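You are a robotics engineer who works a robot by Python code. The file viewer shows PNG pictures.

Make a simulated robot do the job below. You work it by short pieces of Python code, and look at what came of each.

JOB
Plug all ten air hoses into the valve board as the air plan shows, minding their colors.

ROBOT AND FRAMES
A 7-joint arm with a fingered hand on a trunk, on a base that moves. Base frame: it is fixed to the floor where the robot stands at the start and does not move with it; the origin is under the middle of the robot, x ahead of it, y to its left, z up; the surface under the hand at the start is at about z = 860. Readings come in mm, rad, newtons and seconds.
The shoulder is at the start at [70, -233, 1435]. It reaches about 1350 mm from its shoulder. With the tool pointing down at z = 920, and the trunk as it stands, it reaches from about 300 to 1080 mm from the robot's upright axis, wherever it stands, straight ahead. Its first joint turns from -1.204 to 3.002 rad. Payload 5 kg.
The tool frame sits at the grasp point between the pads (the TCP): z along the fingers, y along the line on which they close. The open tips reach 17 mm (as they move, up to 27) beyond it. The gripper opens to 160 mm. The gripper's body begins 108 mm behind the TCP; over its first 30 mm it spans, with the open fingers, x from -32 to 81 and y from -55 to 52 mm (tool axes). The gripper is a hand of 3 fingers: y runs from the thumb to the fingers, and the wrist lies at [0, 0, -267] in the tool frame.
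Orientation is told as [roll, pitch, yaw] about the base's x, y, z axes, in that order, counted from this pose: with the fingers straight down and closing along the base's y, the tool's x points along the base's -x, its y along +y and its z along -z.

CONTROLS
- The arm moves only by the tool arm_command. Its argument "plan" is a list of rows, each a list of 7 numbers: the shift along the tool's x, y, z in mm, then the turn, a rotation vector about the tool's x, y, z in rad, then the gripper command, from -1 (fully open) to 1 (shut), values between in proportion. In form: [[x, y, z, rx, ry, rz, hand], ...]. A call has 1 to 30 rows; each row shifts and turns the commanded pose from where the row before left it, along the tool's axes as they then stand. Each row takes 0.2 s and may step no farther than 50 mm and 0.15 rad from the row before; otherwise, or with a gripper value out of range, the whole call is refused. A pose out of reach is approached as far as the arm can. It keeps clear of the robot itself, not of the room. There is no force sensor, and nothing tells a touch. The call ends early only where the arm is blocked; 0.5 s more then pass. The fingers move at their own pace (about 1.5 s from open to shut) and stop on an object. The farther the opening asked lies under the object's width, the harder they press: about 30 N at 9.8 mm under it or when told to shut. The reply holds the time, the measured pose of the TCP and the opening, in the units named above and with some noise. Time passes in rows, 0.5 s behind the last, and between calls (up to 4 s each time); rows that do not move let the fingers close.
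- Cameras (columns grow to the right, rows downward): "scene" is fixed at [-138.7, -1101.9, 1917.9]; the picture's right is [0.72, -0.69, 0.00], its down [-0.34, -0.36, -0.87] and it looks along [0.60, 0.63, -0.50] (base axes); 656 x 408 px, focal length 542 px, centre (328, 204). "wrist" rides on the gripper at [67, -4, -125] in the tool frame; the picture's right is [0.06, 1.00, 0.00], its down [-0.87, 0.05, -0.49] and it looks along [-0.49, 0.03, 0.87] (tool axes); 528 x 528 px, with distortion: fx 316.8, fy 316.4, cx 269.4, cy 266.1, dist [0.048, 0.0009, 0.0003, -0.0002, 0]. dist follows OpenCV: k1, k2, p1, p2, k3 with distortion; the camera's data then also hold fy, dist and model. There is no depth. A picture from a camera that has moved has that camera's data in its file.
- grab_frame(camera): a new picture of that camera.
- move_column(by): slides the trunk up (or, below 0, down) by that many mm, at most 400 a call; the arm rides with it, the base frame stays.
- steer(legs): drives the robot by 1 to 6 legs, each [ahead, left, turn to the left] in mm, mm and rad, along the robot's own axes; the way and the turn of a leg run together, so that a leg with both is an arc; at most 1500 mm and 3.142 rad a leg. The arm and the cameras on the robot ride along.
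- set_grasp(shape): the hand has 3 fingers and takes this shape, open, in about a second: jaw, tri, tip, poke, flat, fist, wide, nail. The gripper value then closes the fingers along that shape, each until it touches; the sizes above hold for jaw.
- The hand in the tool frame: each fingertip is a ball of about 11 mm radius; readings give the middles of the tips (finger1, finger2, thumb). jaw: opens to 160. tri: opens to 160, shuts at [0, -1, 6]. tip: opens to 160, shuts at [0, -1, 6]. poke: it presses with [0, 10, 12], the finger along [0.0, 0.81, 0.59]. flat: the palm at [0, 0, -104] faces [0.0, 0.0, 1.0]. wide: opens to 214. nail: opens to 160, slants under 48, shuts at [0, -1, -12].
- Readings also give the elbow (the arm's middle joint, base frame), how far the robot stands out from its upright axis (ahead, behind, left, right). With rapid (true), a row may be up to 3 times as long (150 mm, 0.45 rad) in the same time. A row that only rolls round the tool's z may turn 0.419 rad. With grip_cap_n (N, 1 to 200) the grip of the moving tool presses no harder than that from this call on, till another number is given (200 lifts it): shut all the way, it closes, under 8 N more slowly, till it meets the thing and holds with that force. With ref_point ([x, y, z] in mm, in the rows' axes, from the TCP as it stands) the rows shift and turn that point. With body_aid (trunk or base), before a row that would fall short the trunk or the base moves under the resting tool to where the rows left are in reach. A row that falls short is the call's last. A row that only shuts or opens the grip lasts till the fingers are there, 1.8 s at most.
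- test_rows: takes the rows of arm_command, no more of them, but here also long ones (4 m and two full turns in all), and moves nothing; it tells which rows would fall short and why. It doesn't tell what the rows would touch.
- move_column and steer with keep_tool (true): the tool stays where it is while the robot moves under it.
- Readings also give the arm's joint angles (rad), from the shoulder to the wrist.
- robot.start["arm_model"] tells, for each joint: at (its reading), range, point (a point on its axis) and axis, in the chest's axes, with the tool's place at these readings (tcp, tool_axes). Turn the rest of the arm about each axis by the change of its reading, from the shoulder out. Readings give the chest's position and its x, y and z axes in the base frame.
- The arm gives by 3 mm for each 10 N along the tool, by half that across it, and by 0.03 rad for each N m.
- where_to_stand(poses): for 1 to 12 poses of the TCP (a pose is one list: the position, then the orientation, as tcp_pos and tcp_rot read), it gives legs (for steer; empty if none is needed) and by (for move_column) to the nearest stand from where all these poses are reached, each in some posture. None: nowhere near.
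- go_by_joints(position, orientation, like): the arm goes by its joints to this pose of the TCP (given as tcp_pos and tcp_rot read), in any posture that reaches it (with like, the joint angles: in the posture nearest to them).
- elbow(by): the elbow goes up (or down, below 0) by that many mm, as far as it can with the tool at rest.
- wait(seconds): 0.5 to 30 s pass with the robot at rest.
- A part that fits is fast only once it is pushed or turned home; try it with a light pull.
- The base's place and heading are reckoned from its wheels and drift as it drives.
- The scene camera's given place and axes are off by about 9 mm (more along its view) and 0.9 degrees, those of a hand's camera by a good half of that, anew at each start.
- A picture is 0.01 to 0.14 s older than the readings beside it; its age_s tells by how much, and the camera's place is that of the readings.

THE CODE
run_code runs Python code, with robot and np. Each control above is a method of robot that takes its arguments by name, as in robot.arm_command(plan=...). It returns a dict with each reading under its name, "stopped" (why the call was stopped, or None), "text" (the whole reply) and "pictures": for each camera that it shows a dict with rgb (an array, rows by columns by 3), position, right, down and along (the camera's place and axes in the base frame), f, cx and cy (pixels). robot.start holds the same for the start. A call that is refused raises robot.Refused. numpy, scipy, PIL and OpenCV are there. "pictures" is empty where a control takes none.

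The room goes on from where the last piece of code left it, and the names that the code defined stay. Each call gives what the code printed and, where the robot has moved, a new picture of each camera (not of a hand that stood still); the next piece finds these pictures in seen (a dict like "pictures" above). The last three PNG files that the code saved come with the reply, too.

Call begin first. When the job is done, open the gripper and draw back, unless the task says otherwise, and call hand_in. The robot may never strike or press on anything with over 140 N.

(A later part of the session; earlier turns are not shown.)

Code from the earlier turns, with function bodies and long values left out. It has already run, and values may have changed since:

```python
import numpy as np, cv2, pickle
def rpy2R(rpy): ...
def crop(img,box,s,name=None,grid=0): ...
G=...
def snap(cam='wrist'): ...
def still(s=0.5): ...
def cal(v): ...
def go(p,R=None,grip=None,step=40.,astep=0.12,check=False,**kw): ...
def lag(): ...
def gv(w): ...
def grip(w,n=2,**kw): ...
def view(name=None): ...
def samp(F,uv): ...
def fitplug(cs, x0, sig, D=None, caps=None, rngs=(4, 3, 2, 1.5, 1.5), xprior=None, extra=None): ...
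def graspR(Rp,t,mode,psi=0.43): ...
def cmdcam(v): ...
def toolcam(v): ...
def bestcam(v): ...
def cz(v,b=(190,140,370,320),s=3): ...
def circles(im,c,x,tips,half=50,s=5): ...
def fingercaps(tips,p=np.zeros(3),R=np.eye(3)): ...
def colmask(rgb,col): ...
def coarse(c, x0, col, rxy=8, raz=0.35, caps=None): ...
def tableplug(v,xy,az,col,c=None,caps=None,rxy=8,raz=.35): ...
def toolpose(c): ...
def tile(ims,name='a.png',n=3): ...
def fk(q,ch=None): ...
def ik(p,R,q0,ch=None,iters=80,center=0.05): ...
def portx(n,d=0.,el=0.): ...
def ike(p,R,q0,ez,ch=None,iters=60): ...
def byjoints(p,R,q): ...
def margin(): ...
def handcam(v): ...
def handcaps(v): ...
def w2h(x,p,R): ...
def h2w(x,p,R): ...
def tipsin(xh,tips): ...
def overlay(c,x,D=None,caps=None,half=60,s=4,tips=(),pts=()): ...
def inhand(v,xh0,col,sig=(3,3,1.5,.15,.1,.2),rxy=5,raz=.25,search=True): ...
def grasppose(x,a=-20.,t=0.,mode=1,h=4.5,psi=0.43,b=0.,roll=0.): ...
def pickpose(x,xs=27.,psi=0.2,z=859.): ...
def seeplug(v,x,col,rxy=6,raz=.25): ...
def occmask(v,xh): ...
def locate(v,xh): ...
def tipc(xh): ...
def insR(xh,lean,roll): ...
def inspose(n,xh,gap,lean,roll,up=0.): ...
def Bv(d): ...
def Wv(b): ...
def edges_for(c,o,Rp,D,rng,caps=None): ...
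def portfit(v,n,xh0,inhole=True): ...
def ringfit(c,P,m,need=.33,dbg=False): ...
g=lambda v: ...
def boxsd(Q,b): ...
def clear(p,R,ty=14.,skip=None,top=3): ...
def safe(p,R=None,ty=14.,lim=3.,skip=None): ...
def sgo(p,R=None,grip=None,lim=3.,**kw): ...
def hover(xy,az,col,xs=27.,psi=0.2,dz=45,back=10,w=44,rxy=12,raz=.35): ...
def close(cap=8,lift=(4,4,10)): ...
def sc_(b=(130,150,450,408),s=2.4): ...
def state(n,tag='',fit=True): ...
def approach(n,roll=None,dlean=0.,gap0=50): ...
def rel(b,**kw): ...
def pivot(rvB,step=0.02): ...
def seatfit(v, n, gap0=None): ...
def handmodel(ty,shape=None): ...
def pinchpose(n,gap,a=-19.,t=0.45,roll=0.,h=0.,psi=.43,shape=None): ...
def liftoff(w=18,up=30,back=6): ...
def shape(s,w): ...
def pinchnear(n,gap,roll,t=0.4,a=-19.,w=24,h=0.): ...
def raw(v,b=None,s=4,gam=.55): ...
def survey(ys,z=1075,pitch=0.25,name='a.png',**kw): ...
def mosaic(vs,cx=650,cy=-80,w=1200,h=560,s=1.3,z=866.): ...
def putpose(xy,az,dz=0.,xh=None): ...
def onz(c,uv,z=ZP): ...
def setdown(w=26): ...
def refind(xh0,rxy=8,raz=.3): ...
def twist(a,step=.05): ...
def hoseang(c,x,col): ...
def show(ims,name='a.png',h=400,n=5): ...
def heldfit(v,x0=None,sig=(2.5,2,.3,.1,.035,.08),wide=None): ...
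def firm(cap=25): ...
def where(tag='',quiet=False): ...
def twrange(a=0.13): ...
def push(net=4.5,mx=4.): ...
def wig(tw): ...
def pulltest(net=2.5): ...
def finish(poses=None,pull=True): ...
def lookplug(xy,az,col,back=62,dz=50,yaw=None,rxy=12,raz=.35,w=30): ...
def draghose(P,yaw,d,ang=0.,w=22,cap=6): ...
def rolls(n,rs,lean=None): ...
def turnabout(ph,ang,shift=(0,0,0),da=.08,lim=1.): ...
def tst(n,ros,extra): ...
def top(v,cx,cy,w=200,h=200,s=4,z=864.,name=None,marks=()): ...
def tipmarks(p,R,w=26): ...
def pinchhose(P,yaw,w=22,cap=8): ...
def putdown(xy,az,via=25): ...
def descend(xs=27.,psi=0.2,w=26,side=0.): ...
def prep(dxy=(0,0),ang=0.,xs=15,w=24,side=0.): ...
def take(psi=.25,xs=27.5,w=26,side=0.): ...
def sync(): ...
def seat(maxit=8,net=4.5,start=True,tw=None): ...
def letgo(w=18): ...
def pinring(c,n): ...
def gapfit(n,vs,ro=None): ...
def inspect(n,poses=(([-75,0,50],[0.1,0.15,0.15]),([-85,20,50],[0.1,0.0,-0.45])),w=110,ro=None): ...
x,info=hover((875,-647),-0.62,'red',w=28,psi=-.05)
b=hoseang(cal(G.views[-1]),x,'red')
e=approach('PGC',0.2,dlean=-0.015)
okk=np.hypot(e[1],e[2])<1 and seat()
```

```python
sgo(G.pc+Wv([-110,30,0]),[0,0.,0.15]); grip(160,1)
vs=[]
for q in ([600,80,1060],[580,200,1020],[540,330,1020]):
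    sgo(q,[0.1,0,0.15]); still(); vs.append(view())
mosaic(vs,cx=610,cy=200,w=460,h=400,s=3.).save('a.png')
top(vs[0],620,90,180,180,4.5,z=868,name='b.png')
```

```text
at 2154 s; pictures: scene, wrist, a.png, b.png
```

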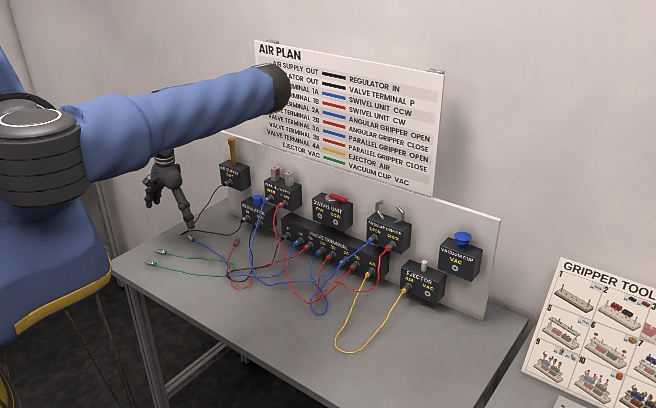

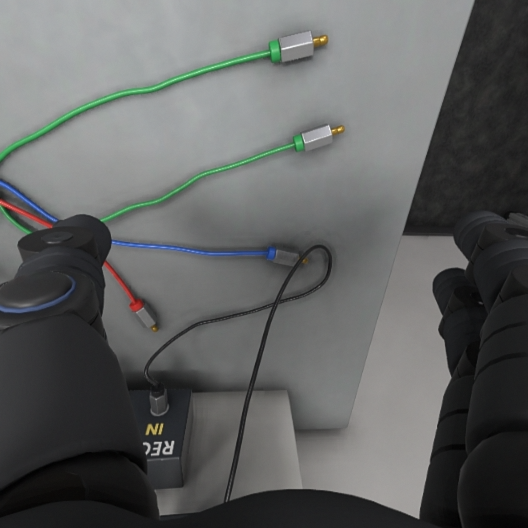

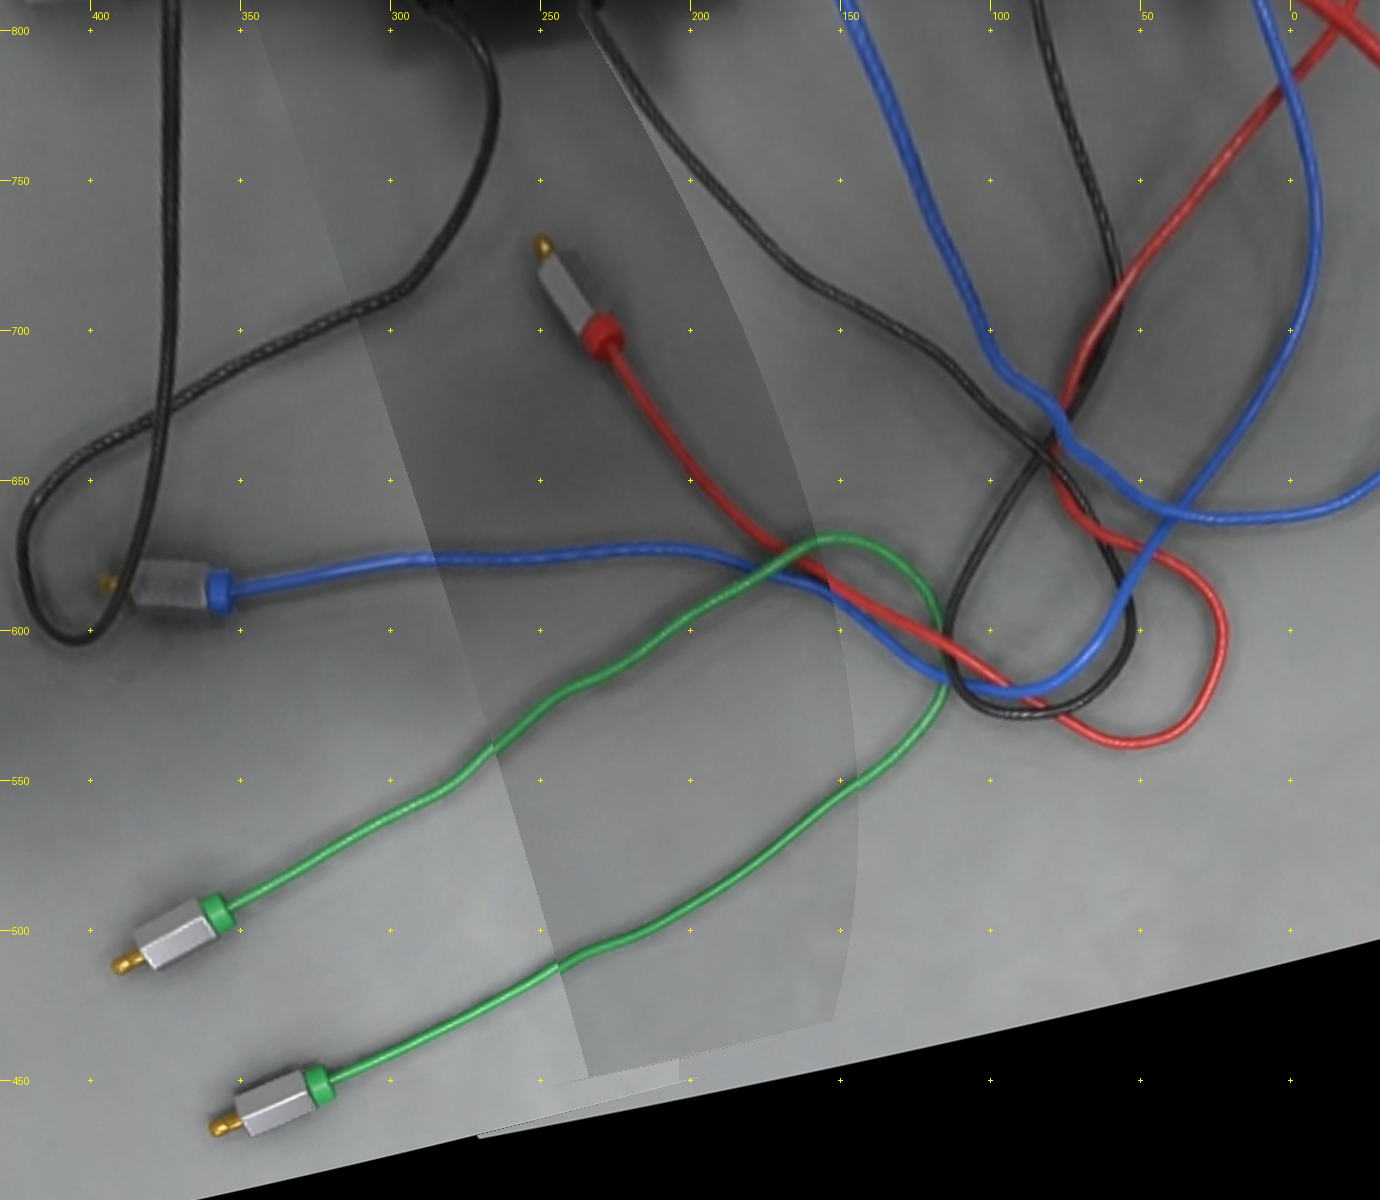

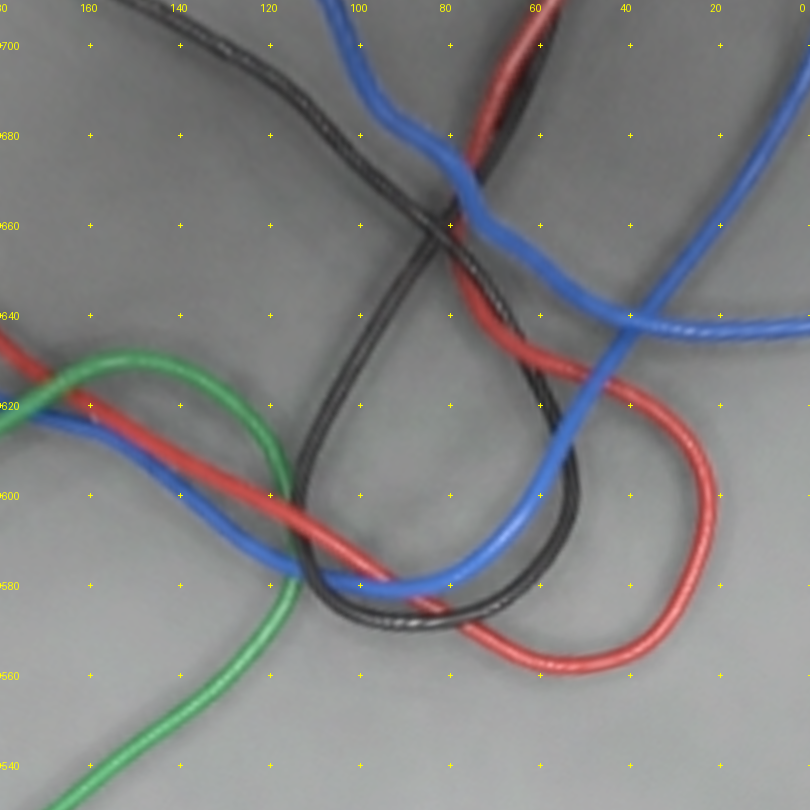

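```python
sgo([520,340,980],[0,0,1.3],grip=gv(30)); sync()
x,info=hover((491,381),2.0,'green',w=30,psi=.25); b=hoseang(cal(G.views[-1]),x,'green'); print(b)
if info['score']>55 and -.15<b[0]<.5: take(psi=float(np.clip(.28-b[0],0,.42)))
```

```text
sync [ 0.2  0.4 -1.7] [-5. -2. -3.]
hover [490.538 381.079   2.073] 74.7 1.94 q[ 1.43 -0.31 -2.04  1.49 -1.14 -0.1  -0.44] m=0.09(j2) elbow [ 587.  -30. 1446.] []
(np.float64(-0.02), 1.0)
 down 858.7 859.6 [28.19 -6.62  9.07 -0.3  -0.01  0.52] 73.1
 shut 7.7 [[15.1, 9.6, -11.0], [-14.4, 15.1, -10.5], [-0.1, -19.6, -13.0]]
 held 0.3 [[15.1, 4.4, -11.7], [-15.5, 12.9, -12.2], [-0.7, -15.1, -13.0]] [29.647 -2.43   4.291 -0.064 -0.08   0.371] 49.3
firm [29.17 -2.01  4.29 -0.08 -0.09  0.49] 48.0 [[15.1, 0.8, -13.5], [-15.0, 13.3, -10.7], [-0.7, -14.1, -12.4]]
GOOD
at 2175 s; pictures: scene, wrist, a.png
```

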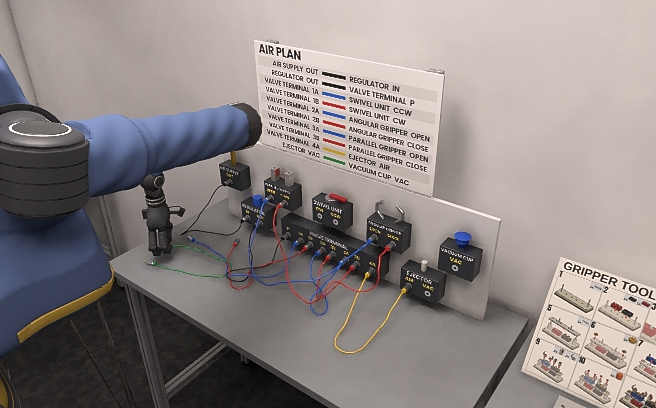

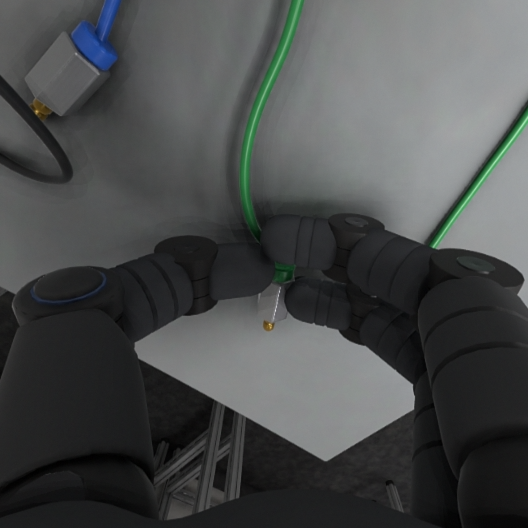

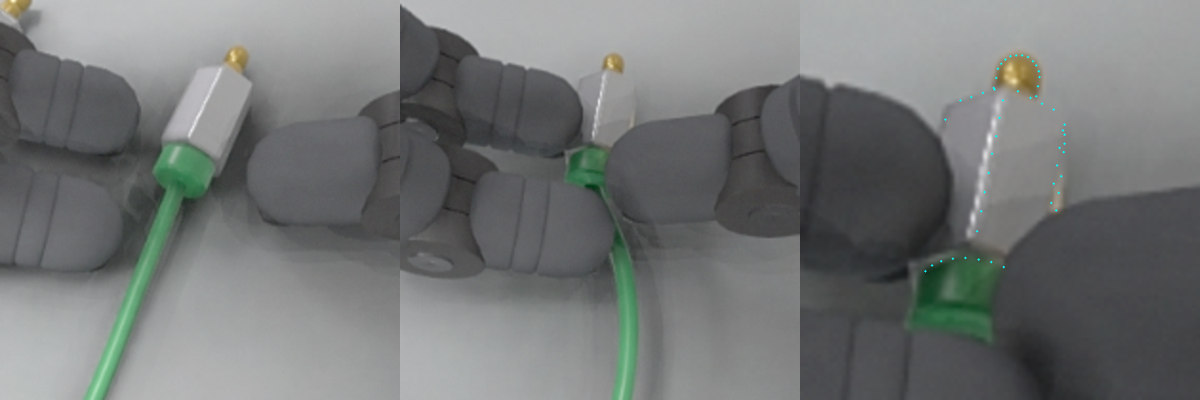

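```python
ims=[]; B=(130,130,330,320)
sgo([520,340,950],step=10); sgo([610,250,1080],[0.1,0,1.3],step=10,astep=.08); sgo([690,170,1150],[0.15,0,0.4],step=8,astep=.08); still(); ims.append(np.array(crop(snap('scene')['rgb'],B,3)))
sgo([690,140,1260],step=6); still(); ims.append(np.array(crop(snap('scene')['rgb'],B,3)))
sgo([680,130,1350],step=5); still(); ims.append(np.array(crop(snap('scene')['rgb'],B,3))); print(margin())
tile(ims,'a.png',3)
```

```text
q[ 2.    0.24 -1.76  1.79 -1.25  0.44  1.21] m=0.22(j5) elbow [ 577. -330. 1758.]
at 2196 s; pictures: scene, wrist, a.png
```

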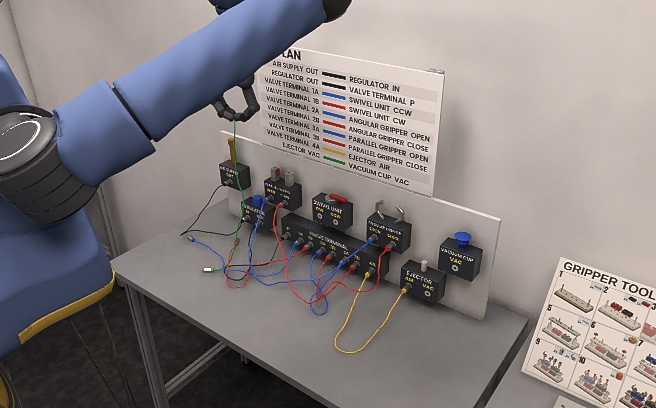

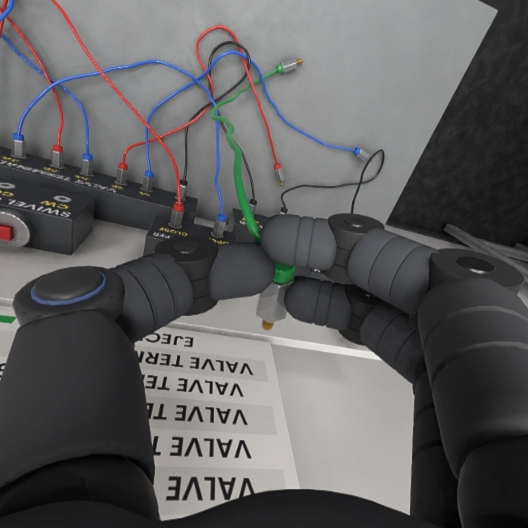

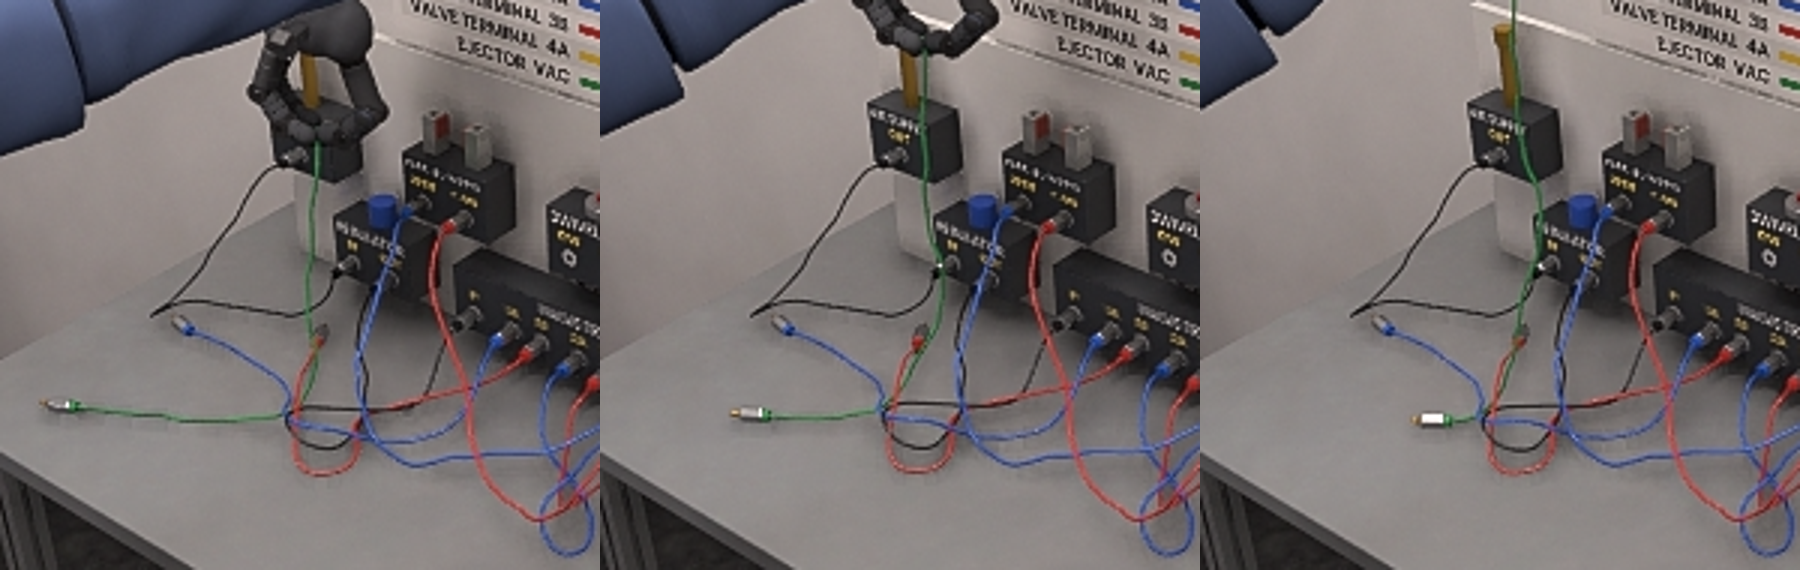

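```python
ims=[]; B=(160,190,300,310)
for q in ([665,125,1400],[650,120,1440],[640,115,1480]):
    sgo(q,[0.2,0,0.4],step=4); still(); ims.append(np.array(crop(snap('scene')['rgb'],B,4.4))); print(lag()[0],margin())
tile(ims,'a.png',3)
```

```text
[-1.4  0.1 -0.5] q[ 2.08  0.28 -1.77  1.82 -1.19  0.53  1.24] m=0.27(j5) elbow [ 553. -352. 1793.]
[ 0.   0.2 -1.2] q[ 2.13  0.29 -1.74  1.84 -1.22  0.58  1.25] m=0.25(j5) elbow [ 536. -362. 1815.]
[-0.  -0.1 -1. ] q[ 2.18  0.3  -1.71  1.83 -1.25  0.64  1.24] m=0.22(j5) elbow [ 526. -366. 1837.]
at 2207 s; pictures: scene, wrist, a.png
```

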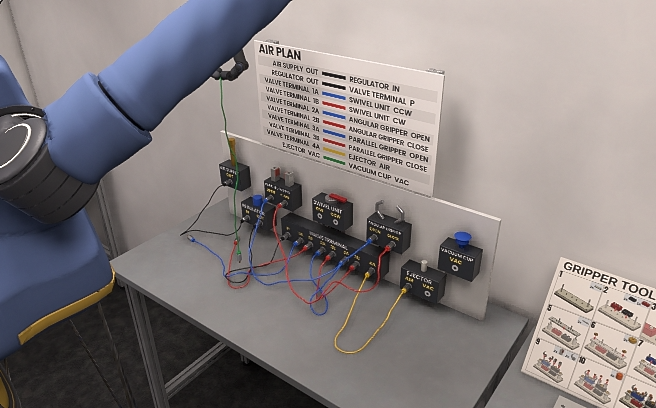

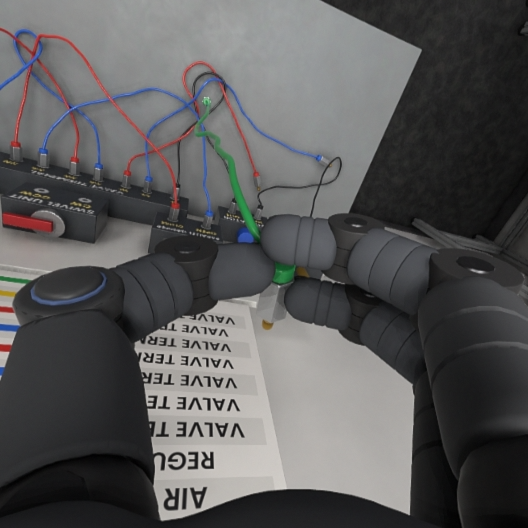

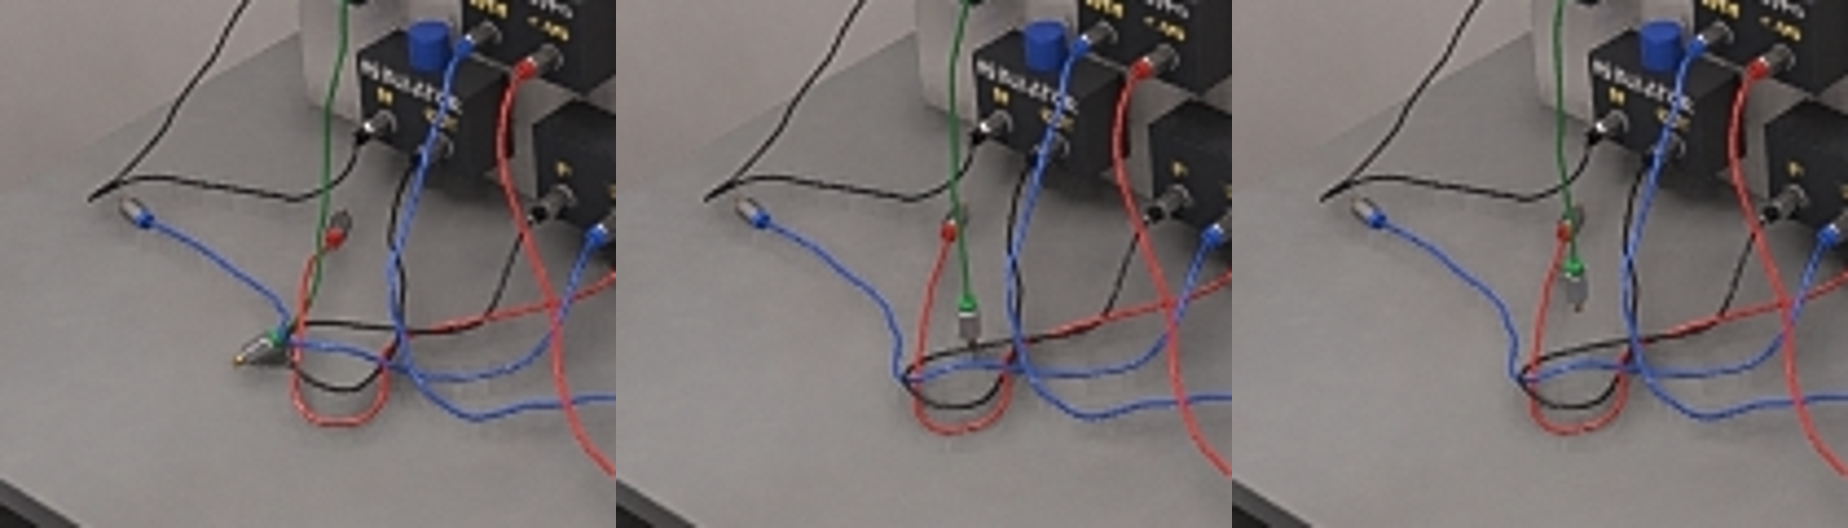

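```python
ims=[]; B=(260,100,520,400)
sgo([590,60,1500],[0.2,0,0.3],step=5); sgo([575,-200,1495],[0.1,0,0.2],step=8); sgo([575,-405,1470],[0,0,0.15],step=6); still(10); print(margin()); ims.append(np.array(crop(snap('scene')['rgb'],B,2.3)))
sgo([578,-415,1430],step=4); sgo([600,-560,1280],step=7); still(); ims.append(np.array(crop(snap('scene')['rgb'],B,2.3))); print(margin())
sgo([745,-530,1110],step=7); sgo([790,-455,960],[0,0,0.22],step=7); still(); ims.append(np.array(crop(snap('scene')['rgb'],B,2.3))); sync()
G.xh,info,im=heldfit(view()); print(G.xh,info['score']); rolls('EVAC',(-.1,-.05,0,.05))
tile(ims,'a.png',3)
```

```text
q[ 2.71  0.96 -2.37  2.14 -1.46  0.59  0.8 ] m=0.01(j5) elbow [ 237. -679. 1833.]
q[ 2.56  1.2  -2.56  2.02 -1.4   0.25  0.52] m=0.01(j3) elbow [ 216. -752. 1697.]
sync [ 0.8  3.4 -2.7] [ 4. -2.  0.]
[29.198 -2.627  4.258 -0.108 -0.127  0.511] 44.3
  -0.1 [(6.1, 'ff1', 'plugEAIR'), (6.6, 'palm', 'cup'), (6.7, 'ff0', 'plugEAIR')]
  -0.05 [(6.6, 'palm', 'cup'), (8.5, 'ff1', 'plugEAIR'), (8.6, 'ff0', 'plugEAIR')]
  0 [(6.6, 'palm', 'cup'), (10.5, 'ff0', 'plugEAIR'), (10.5, 'ff1', 'plugEAIR')]
  0.05 [(5.7, 'box', 'cup'), (6.6, 'palm', 'cup'), (11.8, 'ff2', 'ej')]
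at 2269 s; pictures: scene, wrist, a.png
```

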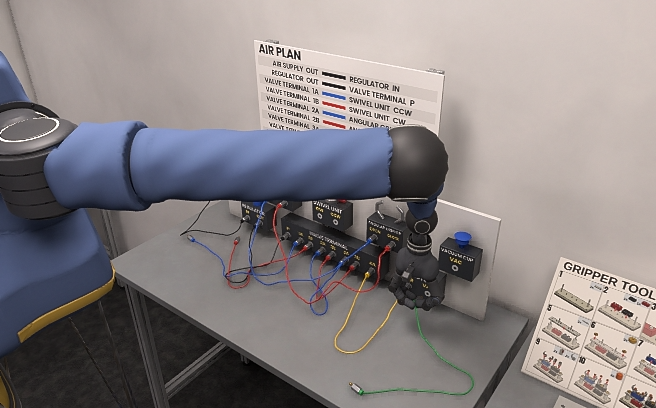

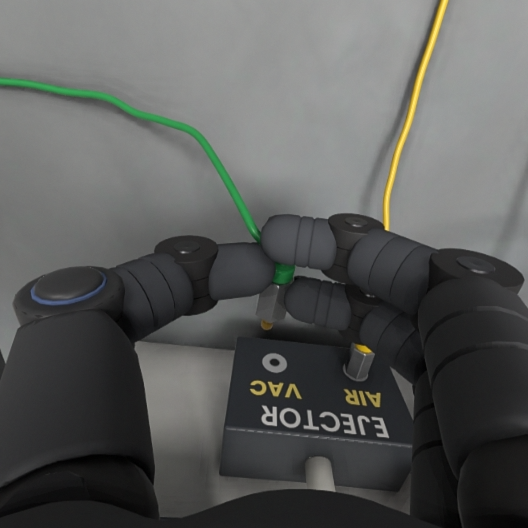

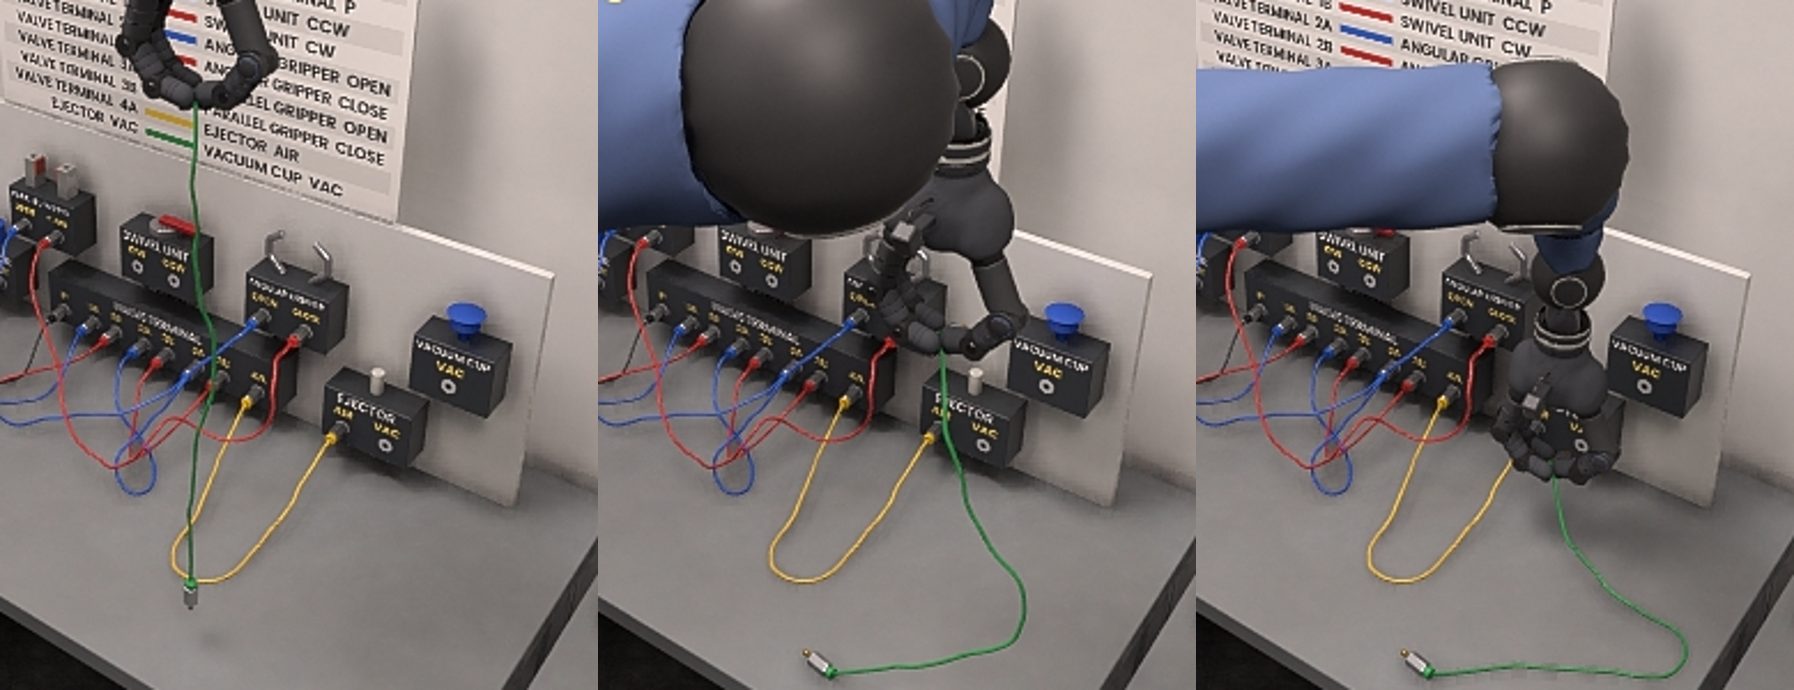

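```python
e=approach('EVAC',-0.04,dlean=-0.015)
okk=np.hypot(e[1],e[2])<1 and seat()
if okk:
    finish(); sgo(G.pc+Wv([-60,0,20]),[0,0.,0.3]); sgo([560,-460,990],[0,0,0.3],grip=gv(60)); sync(); v=view(); top(v,570,-470,180,180,3.5,name='b.png')
else: show(G.ims[-5:])
```

```text
far tip [-49.8  -1.6  -2.2] az/el -0.000 -0.032 xh [28.68 -2.6   4.25 -0.11 -0.14  0.5 ] 43.6 ['EVAC'] lag [ 0.7 -1.6 -2. ]
near tip [-13.8  -0.6  -1.1] az/el 0.001 -0.017 xh [28.99 -2.81  4.28 -0.11 -0.14  0.47] 45.3 ['EVAC'] lag [ 0.9 -0.4 -0.9]
fine tip [-6.2 -0.3  0.3] az/el 0.004 -0.029 xh [28.77 -2.75  4.27 -0.1  -0.15  0.47] 43.1 ['EVAC'] lag [-0.1 -0.8 -0.5]
q[ 1.61  0.78 -2.18  1.48 -0.91 -0.02  0.45] m=0.39(j3) elbow [ 489. -606. 1502.] [(7.0, 'ff0', 'ej'), (8.9, 'ff0', 'plugEAIR'), (8.9, 'ff1', 'plugEAIR')]
  in port [38.3 -3.3  2.8] net [-0.2 -0.2 -0.3] 1
  twist range [ 0.1  -0.12]
  it0 port [33.8 -2.9  3.5] net [-2.2 -0.2 -0.8] 1
  it1 port [29.7 -2.7  3.4] net [-1.9  0.1 -0.5] 0
  it2 port [29.  -1.4  3.6] net [-3.6 -1.3 -0.7] 0
  it3 port [28.5 -1.6  3.1] net [-4.1 -1.1 -0.5] 0
  it4 port [28.6 -2.   3.2] net [-4.3 -0.8 -0.7] 0
  HOME?
  pull port [29.1 -2.7  2.7] net [ 1.9 -0.1 -0.5] 0
  back port [27.9 -2.7  2.9] net [-2.9  0.1 -0.5] 0
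gap EVAC [ 0.01 -0.09  0.04] az -0.000 el -0.009 ro 0.40 126.2 [(1.4, 0.2, 2.0), (0.5, -0.2, 2.4)]
sync [-0.5 -1.2  1.9] [-3.  1.  1.]
at 2319 s; pictures: scene, wrist, a.png, b.png
```

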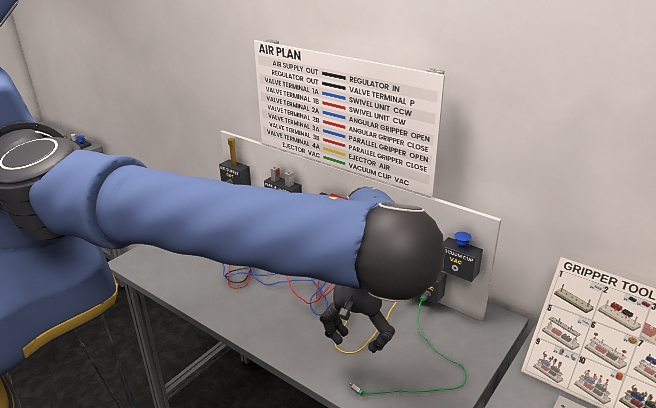

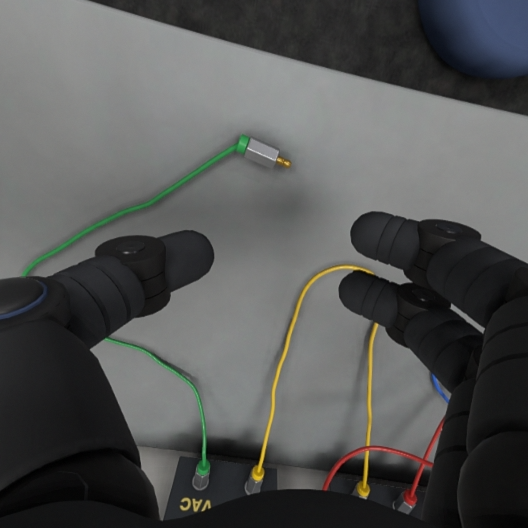

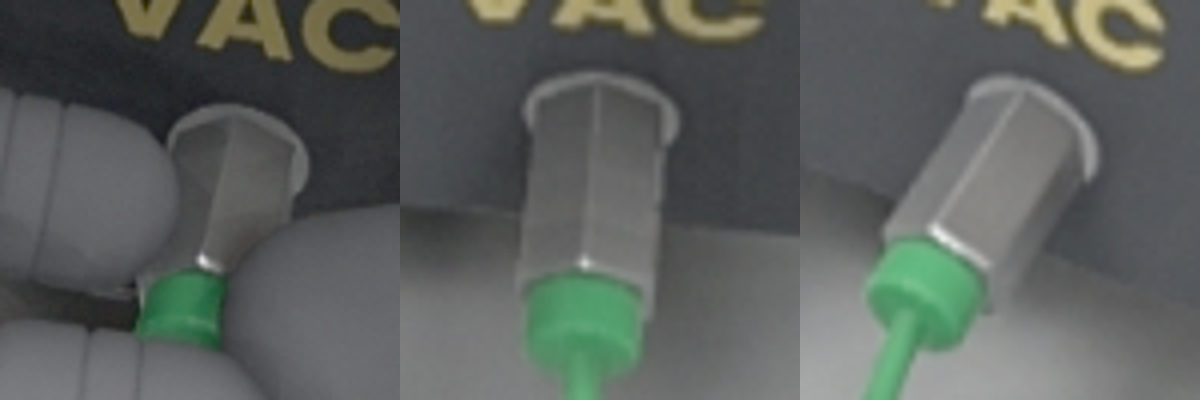

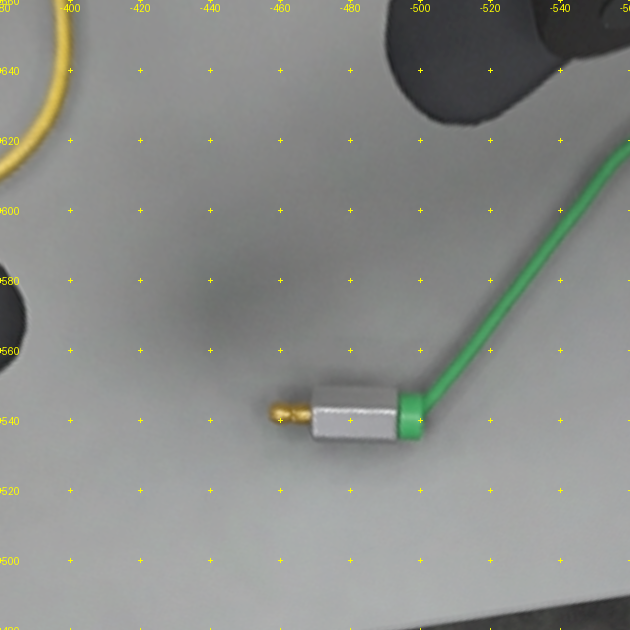

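```python
x,info=hover((541,-470),1.56,'green',xs=13,psi=0,w=30,back=0); print(hoseang(cal(G.views[-1]),x,'green'))
prep((8,22),1.1,xs=13,w=22); b=hoseang(cal(G.views[-1]),G.x,'green'); print(margin()); show(G.ims)
if -.15<b[0]<.6 and take(psi=float(np.clip(.3-b[0],-.1,.42))): rolls('CUP',(0,.1,.2))
```

```text
hover [ 540.284 -470.341    1.544] 71.9 1.95 q[ 1.6   1.22 -2.18  2.02 -1.03 -0.24 -0.83] m=0.38(j3) elbow [ 294. -750. 1488.] []
(np.float64(-0.98), 1.0)
 down 857.8 859.3 [12.18 -0.39  9.88  0.    0.    0.47] 75.3
plug [ 523.702 -459.613    2.489] 70.7
hose (np.float64(-0.14), 1.0)
q[ 1.48  1.18 -2.15  1.99 -0.96 -0.29 -1.92] m=0.41(j3) elbow [ 311. -742. 1488.]
 down 859.1 860.0 [28.33 -9.12  8.82 -0.42  0.01  0.58] 70.3
 shut 7.0 [[15.5, 8.8, -11.5], [-15.0, 15.0, -11.7], [-0.5, -19.1, -13.6]]
 held 3.2 [[14.6, 5.2, -12.1], [-14.9, 13.2, -12.4], [0.7, -15.8, -14.3]] [30.872 -3.21   4.294 -0.09  -0.064  0.517] 56.8
firm [30.11 -2.55  4.29 -0.1  -0.09  0.53] 50.0 [[15.2, 2.0, -13.4], [-14.8, 14.6, -11.9], [-0.2, -14.1, -12.9]]
GOOD
  0 [(11.2, 'th1', 'cup'), (12.0, 'th2', 'cup'), (12.7, 'ff2', 'cup')]
  0.1 [(11.5, 'ff2', 'cup'), (12.1, 'th1', 'cup'), (13.7, 'th2', 'cup')]
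  0.2 [(12.0, 'ff2', 'cup'), (12.5, 'th1', 'cup'), (14.8, 'ff2', 'cupt')]
at 2347 s; pictures: scene, wrist, a.png
```

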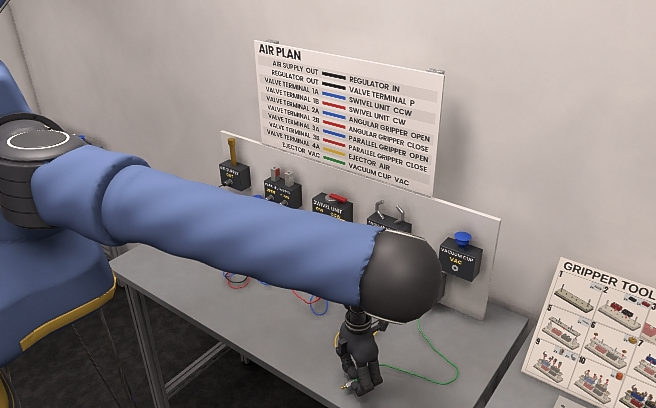

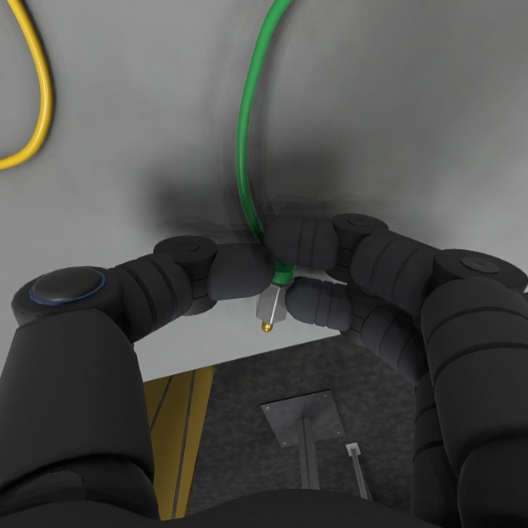

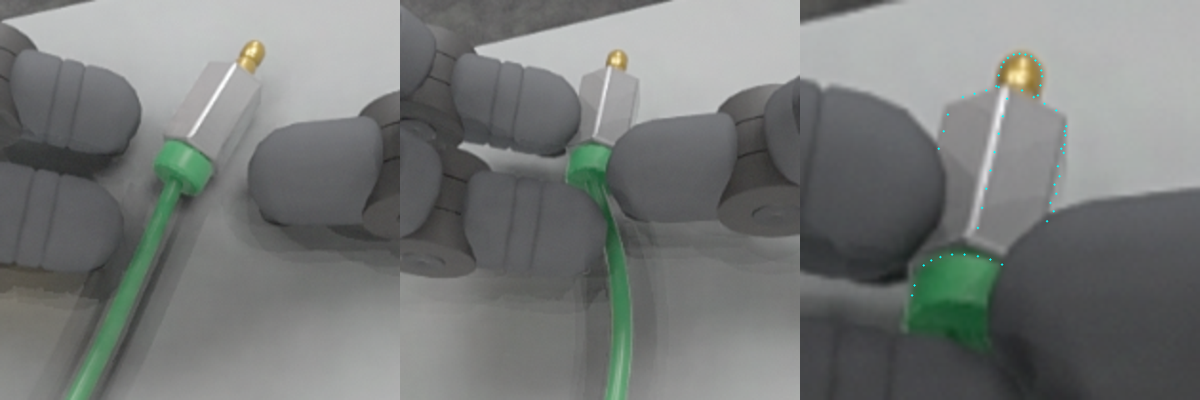

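```python
sgo([570,-470,960],step=10); sgo([660,-480,1100],[0,0,1.7],step=10,astep=.08); sgo([790,-505,1070],[0.08,0,0.25],step=8,astep=.08); sync(); G.xh=heldfit(view())[0]
e=approach('CUP',0.08,dlean=-0.015)
okk=np.hypot(e[1],e[2])<1 and seat()
if okk: finish()
else: show(G.ims[-5:])
```

```text
sync [ 1.7  0.5 -3.1] [-5. -0.  4.]
far tip [-50.4   0.7   0.1] az/el -0.006 -0.025 xh [28.97 -2.74  4.25 -0.12 -0.13  0.45] 46.6 ['CUP'] lag [0.1 1.  0.4]
near tip [-14.5   0.2  -0. ] az/el -0.019 -0.008 xh [29.12 -2.84  4.26 -0.13 -0.12  0.47] 45.6 ['CUP'] lag [0.3 0.8 0. ]
fine tip [-5.3  0.4 -0.3] az/el -0.012 -0.023 xh [28.83 -2.98  4.27 -0.13 -0.13  0.46] 44.1 ['CUP'] lag [ 0.3  1.  -0.1]
q[ 1.55  0.94 -1.83  1.4  -1.16  0.07  0.21] m=0.31(j5) elbow [ 431. -665. 1513.] [(6.6, 'ff0', 'cup'), (9.4, 'ff1', 'cup'), (12.2, 'th1', 'cup')]
  in port [38.5 -4.1  2.8] net [-1.4 -0.3  0.5] 1
  twist range [ 0.12 -0.12]
  it0 port [33.6 -3.2  3.1] net [-1.4 -0.6  0.4] 1
  it1 port [29.8 -2.5  2.9] net [-1.  -0.9  0.6] 0
  it2 port [29.  -2.   2.6] net [-4.  -1.5  0.8] 0
  it3 port [29.3 -1.5  2.9] net [-4.7 -2.1  0.1] 0
  HOME?
  pull port [29.3 -3.4  1.9] net [ 2.2 -0.4  1.1] 0
  back port [29.9 -3.   2.6] net [-4.3 -0.7  0.5] 0
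gap CUP [-0.04  0.03  0.04] az -0.028 el -0.020 ro 0.56 128.5 [(-0.1, 1.2, 2.3), (-0.6, 0.8, 2.6)]
at 2404 s; pictures: scene, wrist, a.png
```

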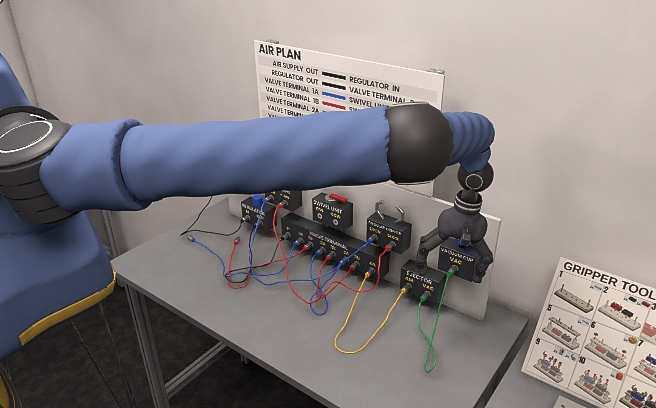

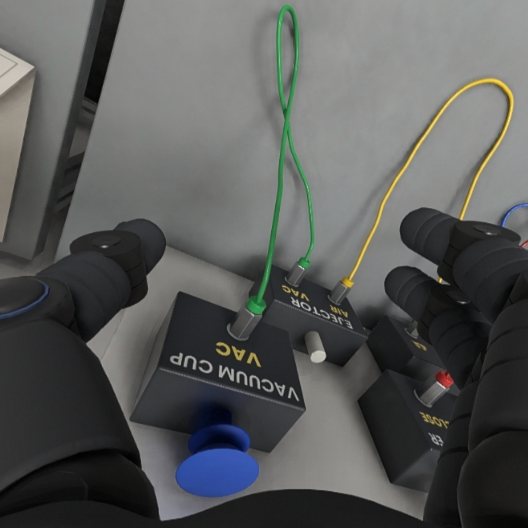

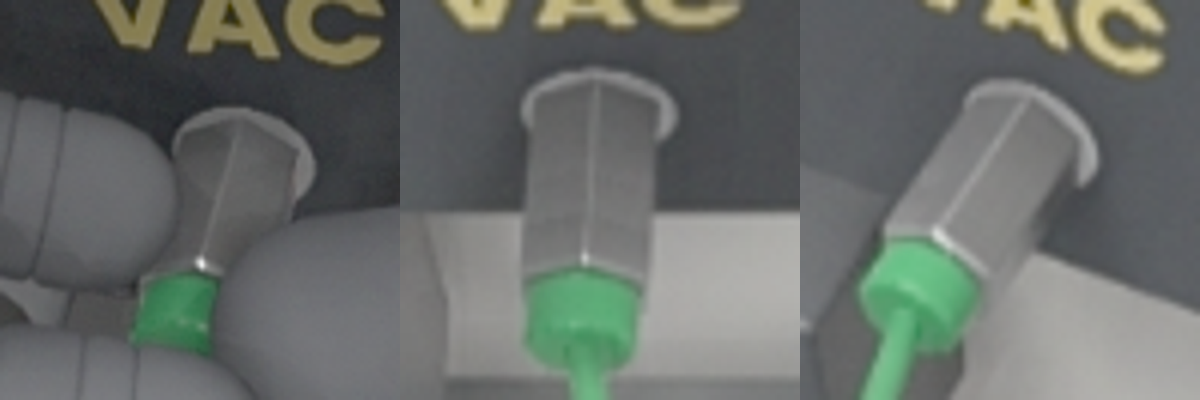

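```python
sgo(G.pc+Wv([-110,0,20]),[0,0.,0.15]); sgo([620,0,1110],[0.1,0,0.15]); sgo([620,280,1030],[0.1,0,0.15],grip=gv(160)); sync(); v=view(); top(v,660,270,300,260,3.2,name='a.png')
```

```text
sync [-0.1  0.9  4. ] [-1.  5. -1.]
at 2414 s; pictures: scene, wrist, a.png
```

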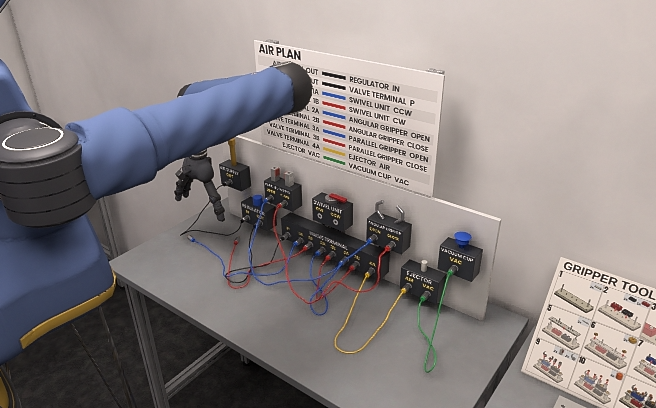

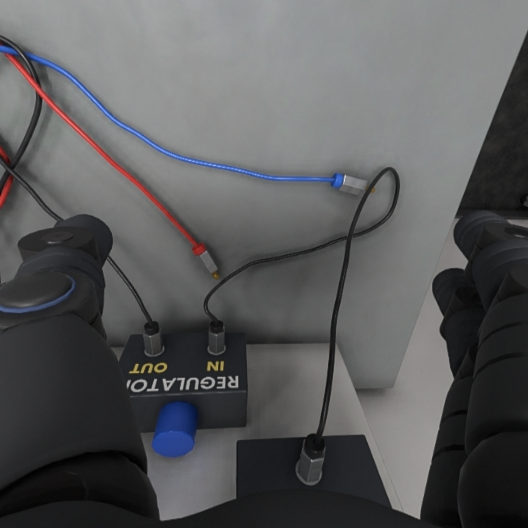

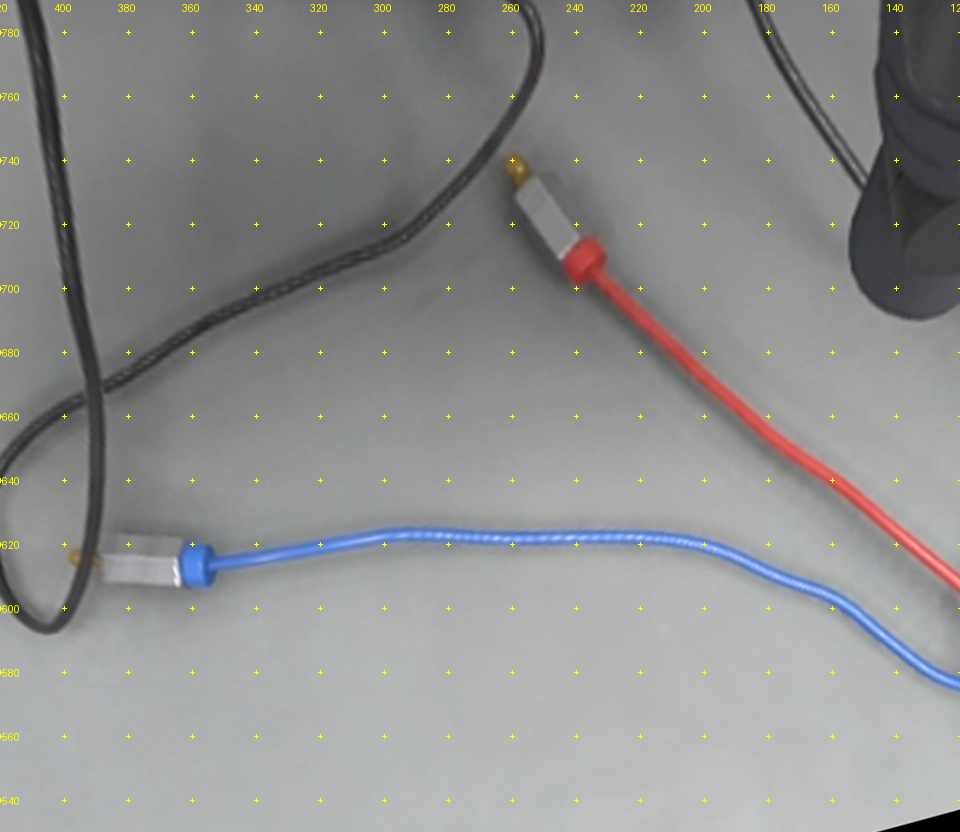

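```python
print(clear(np.array([682,210,859.]),rpy2R([0,0,.82]),22))
sgo([660,230,1000],[0,0,0.8],grip=gv(22)); pinchhose((681,209),0.82,cap=4); turnabout([0,0],0,(-48,-22,0)); grip(26,3); go(G.pc+[0,0,30],step=10); sgo([625,215,975],[0,0,0.5],grip=gv(70)); still(); v=view()
show(G.ims+[top(v,660,220,180,180,3)],h=500)
```

```text
[(30.9, 'th1', 'plugROUT'), (30.9, 'th2', 'plugROUT'), (51.2, 'th0', 'plugROUT')]
[[15.5, 7.2, -11.4], [-14.5, 5.9, -11.1], [0.4, -10.9, -12.3]]
at 2430 s; pictures: scene, wrist, a.png
```

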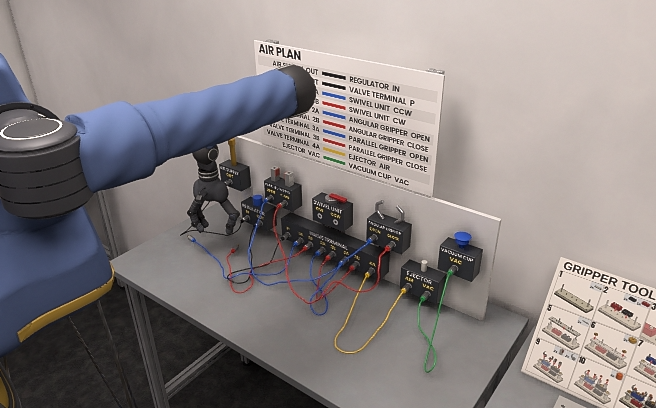

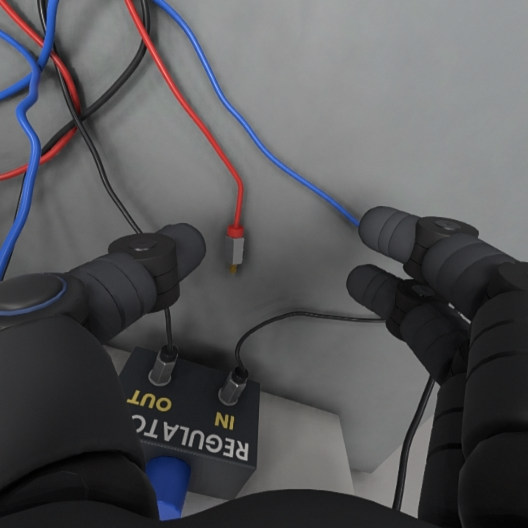

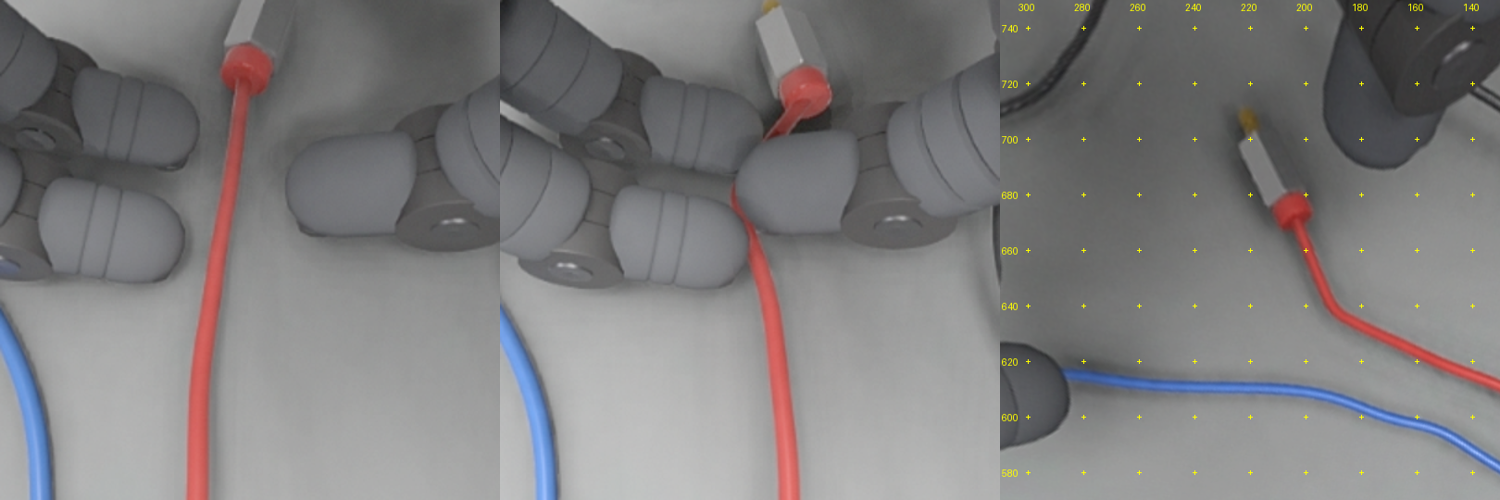

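```python
x,info=hover((698,217),0.46,'red',w=30,psi=.25); b=hoseang(cal(G.views[-1]),x,'red'); print(b)
psi=float(np.clip(.3-b[0],-.1,.42)); cl=clear(*pickpose(x,27.5,psi),24); print(cl)
if info['score']>55 and -.15<b[0]<.6 and (not cl or cl[0][0]>3) and take(psi=psi): rolls('CW',(0,.1,.2))
```

```text
hover [695.605 217.544   0.446] 77.6 1.94 q[ 1.5  -0.06 -2.09  1.48 -1.05 -0.03  0.85] m=0.34(j2) elbow [ 625. -168. 1477.] []
(np.float64(0.07), 1.0)
[]
 down 859.1 858.4 [27.89 -4.75  8.9  -0.23  0.01  0.5 ] 76.7
 shut 8.1 [[14.2, 8.6, -11.0], [-14.8, 15.3, -12.4], [0.0, -19.7, -12.3]]
 held 0.7 [[15.1, 4.1, -12.0], [-14.7, 12.9, -11.6], [-0.7, -15.1, -14.2]] [29.26  -2.208  4.3   -0.068 -0.091  0.428] 47.9
firm [28.69 -1.72  4.29 -0.08 -0.11  0.43] 45.0 [[14.5, 1.2, -12.8], [-14.7, 13.5, -10.9], [-0.3, -13.9, -13.4]]
GOOD
  0 [(9.3, 'th1', 'sw'), (9.3, 'th2', 'sw'), (14.5, 'th1', 'swt')]
  0.1 [(9.3, 'th1', 'sw'), (9.3, 'th2', 'sw'), (14.8, 'th0', 'sw')]
  0.2 [(9.3, 'th1', 'sw'), (9.3, 'th2', 'sw'), (14.8, 'th0', 'sw')]
at 2446 s; pictures: scene, wrist, a.png
```

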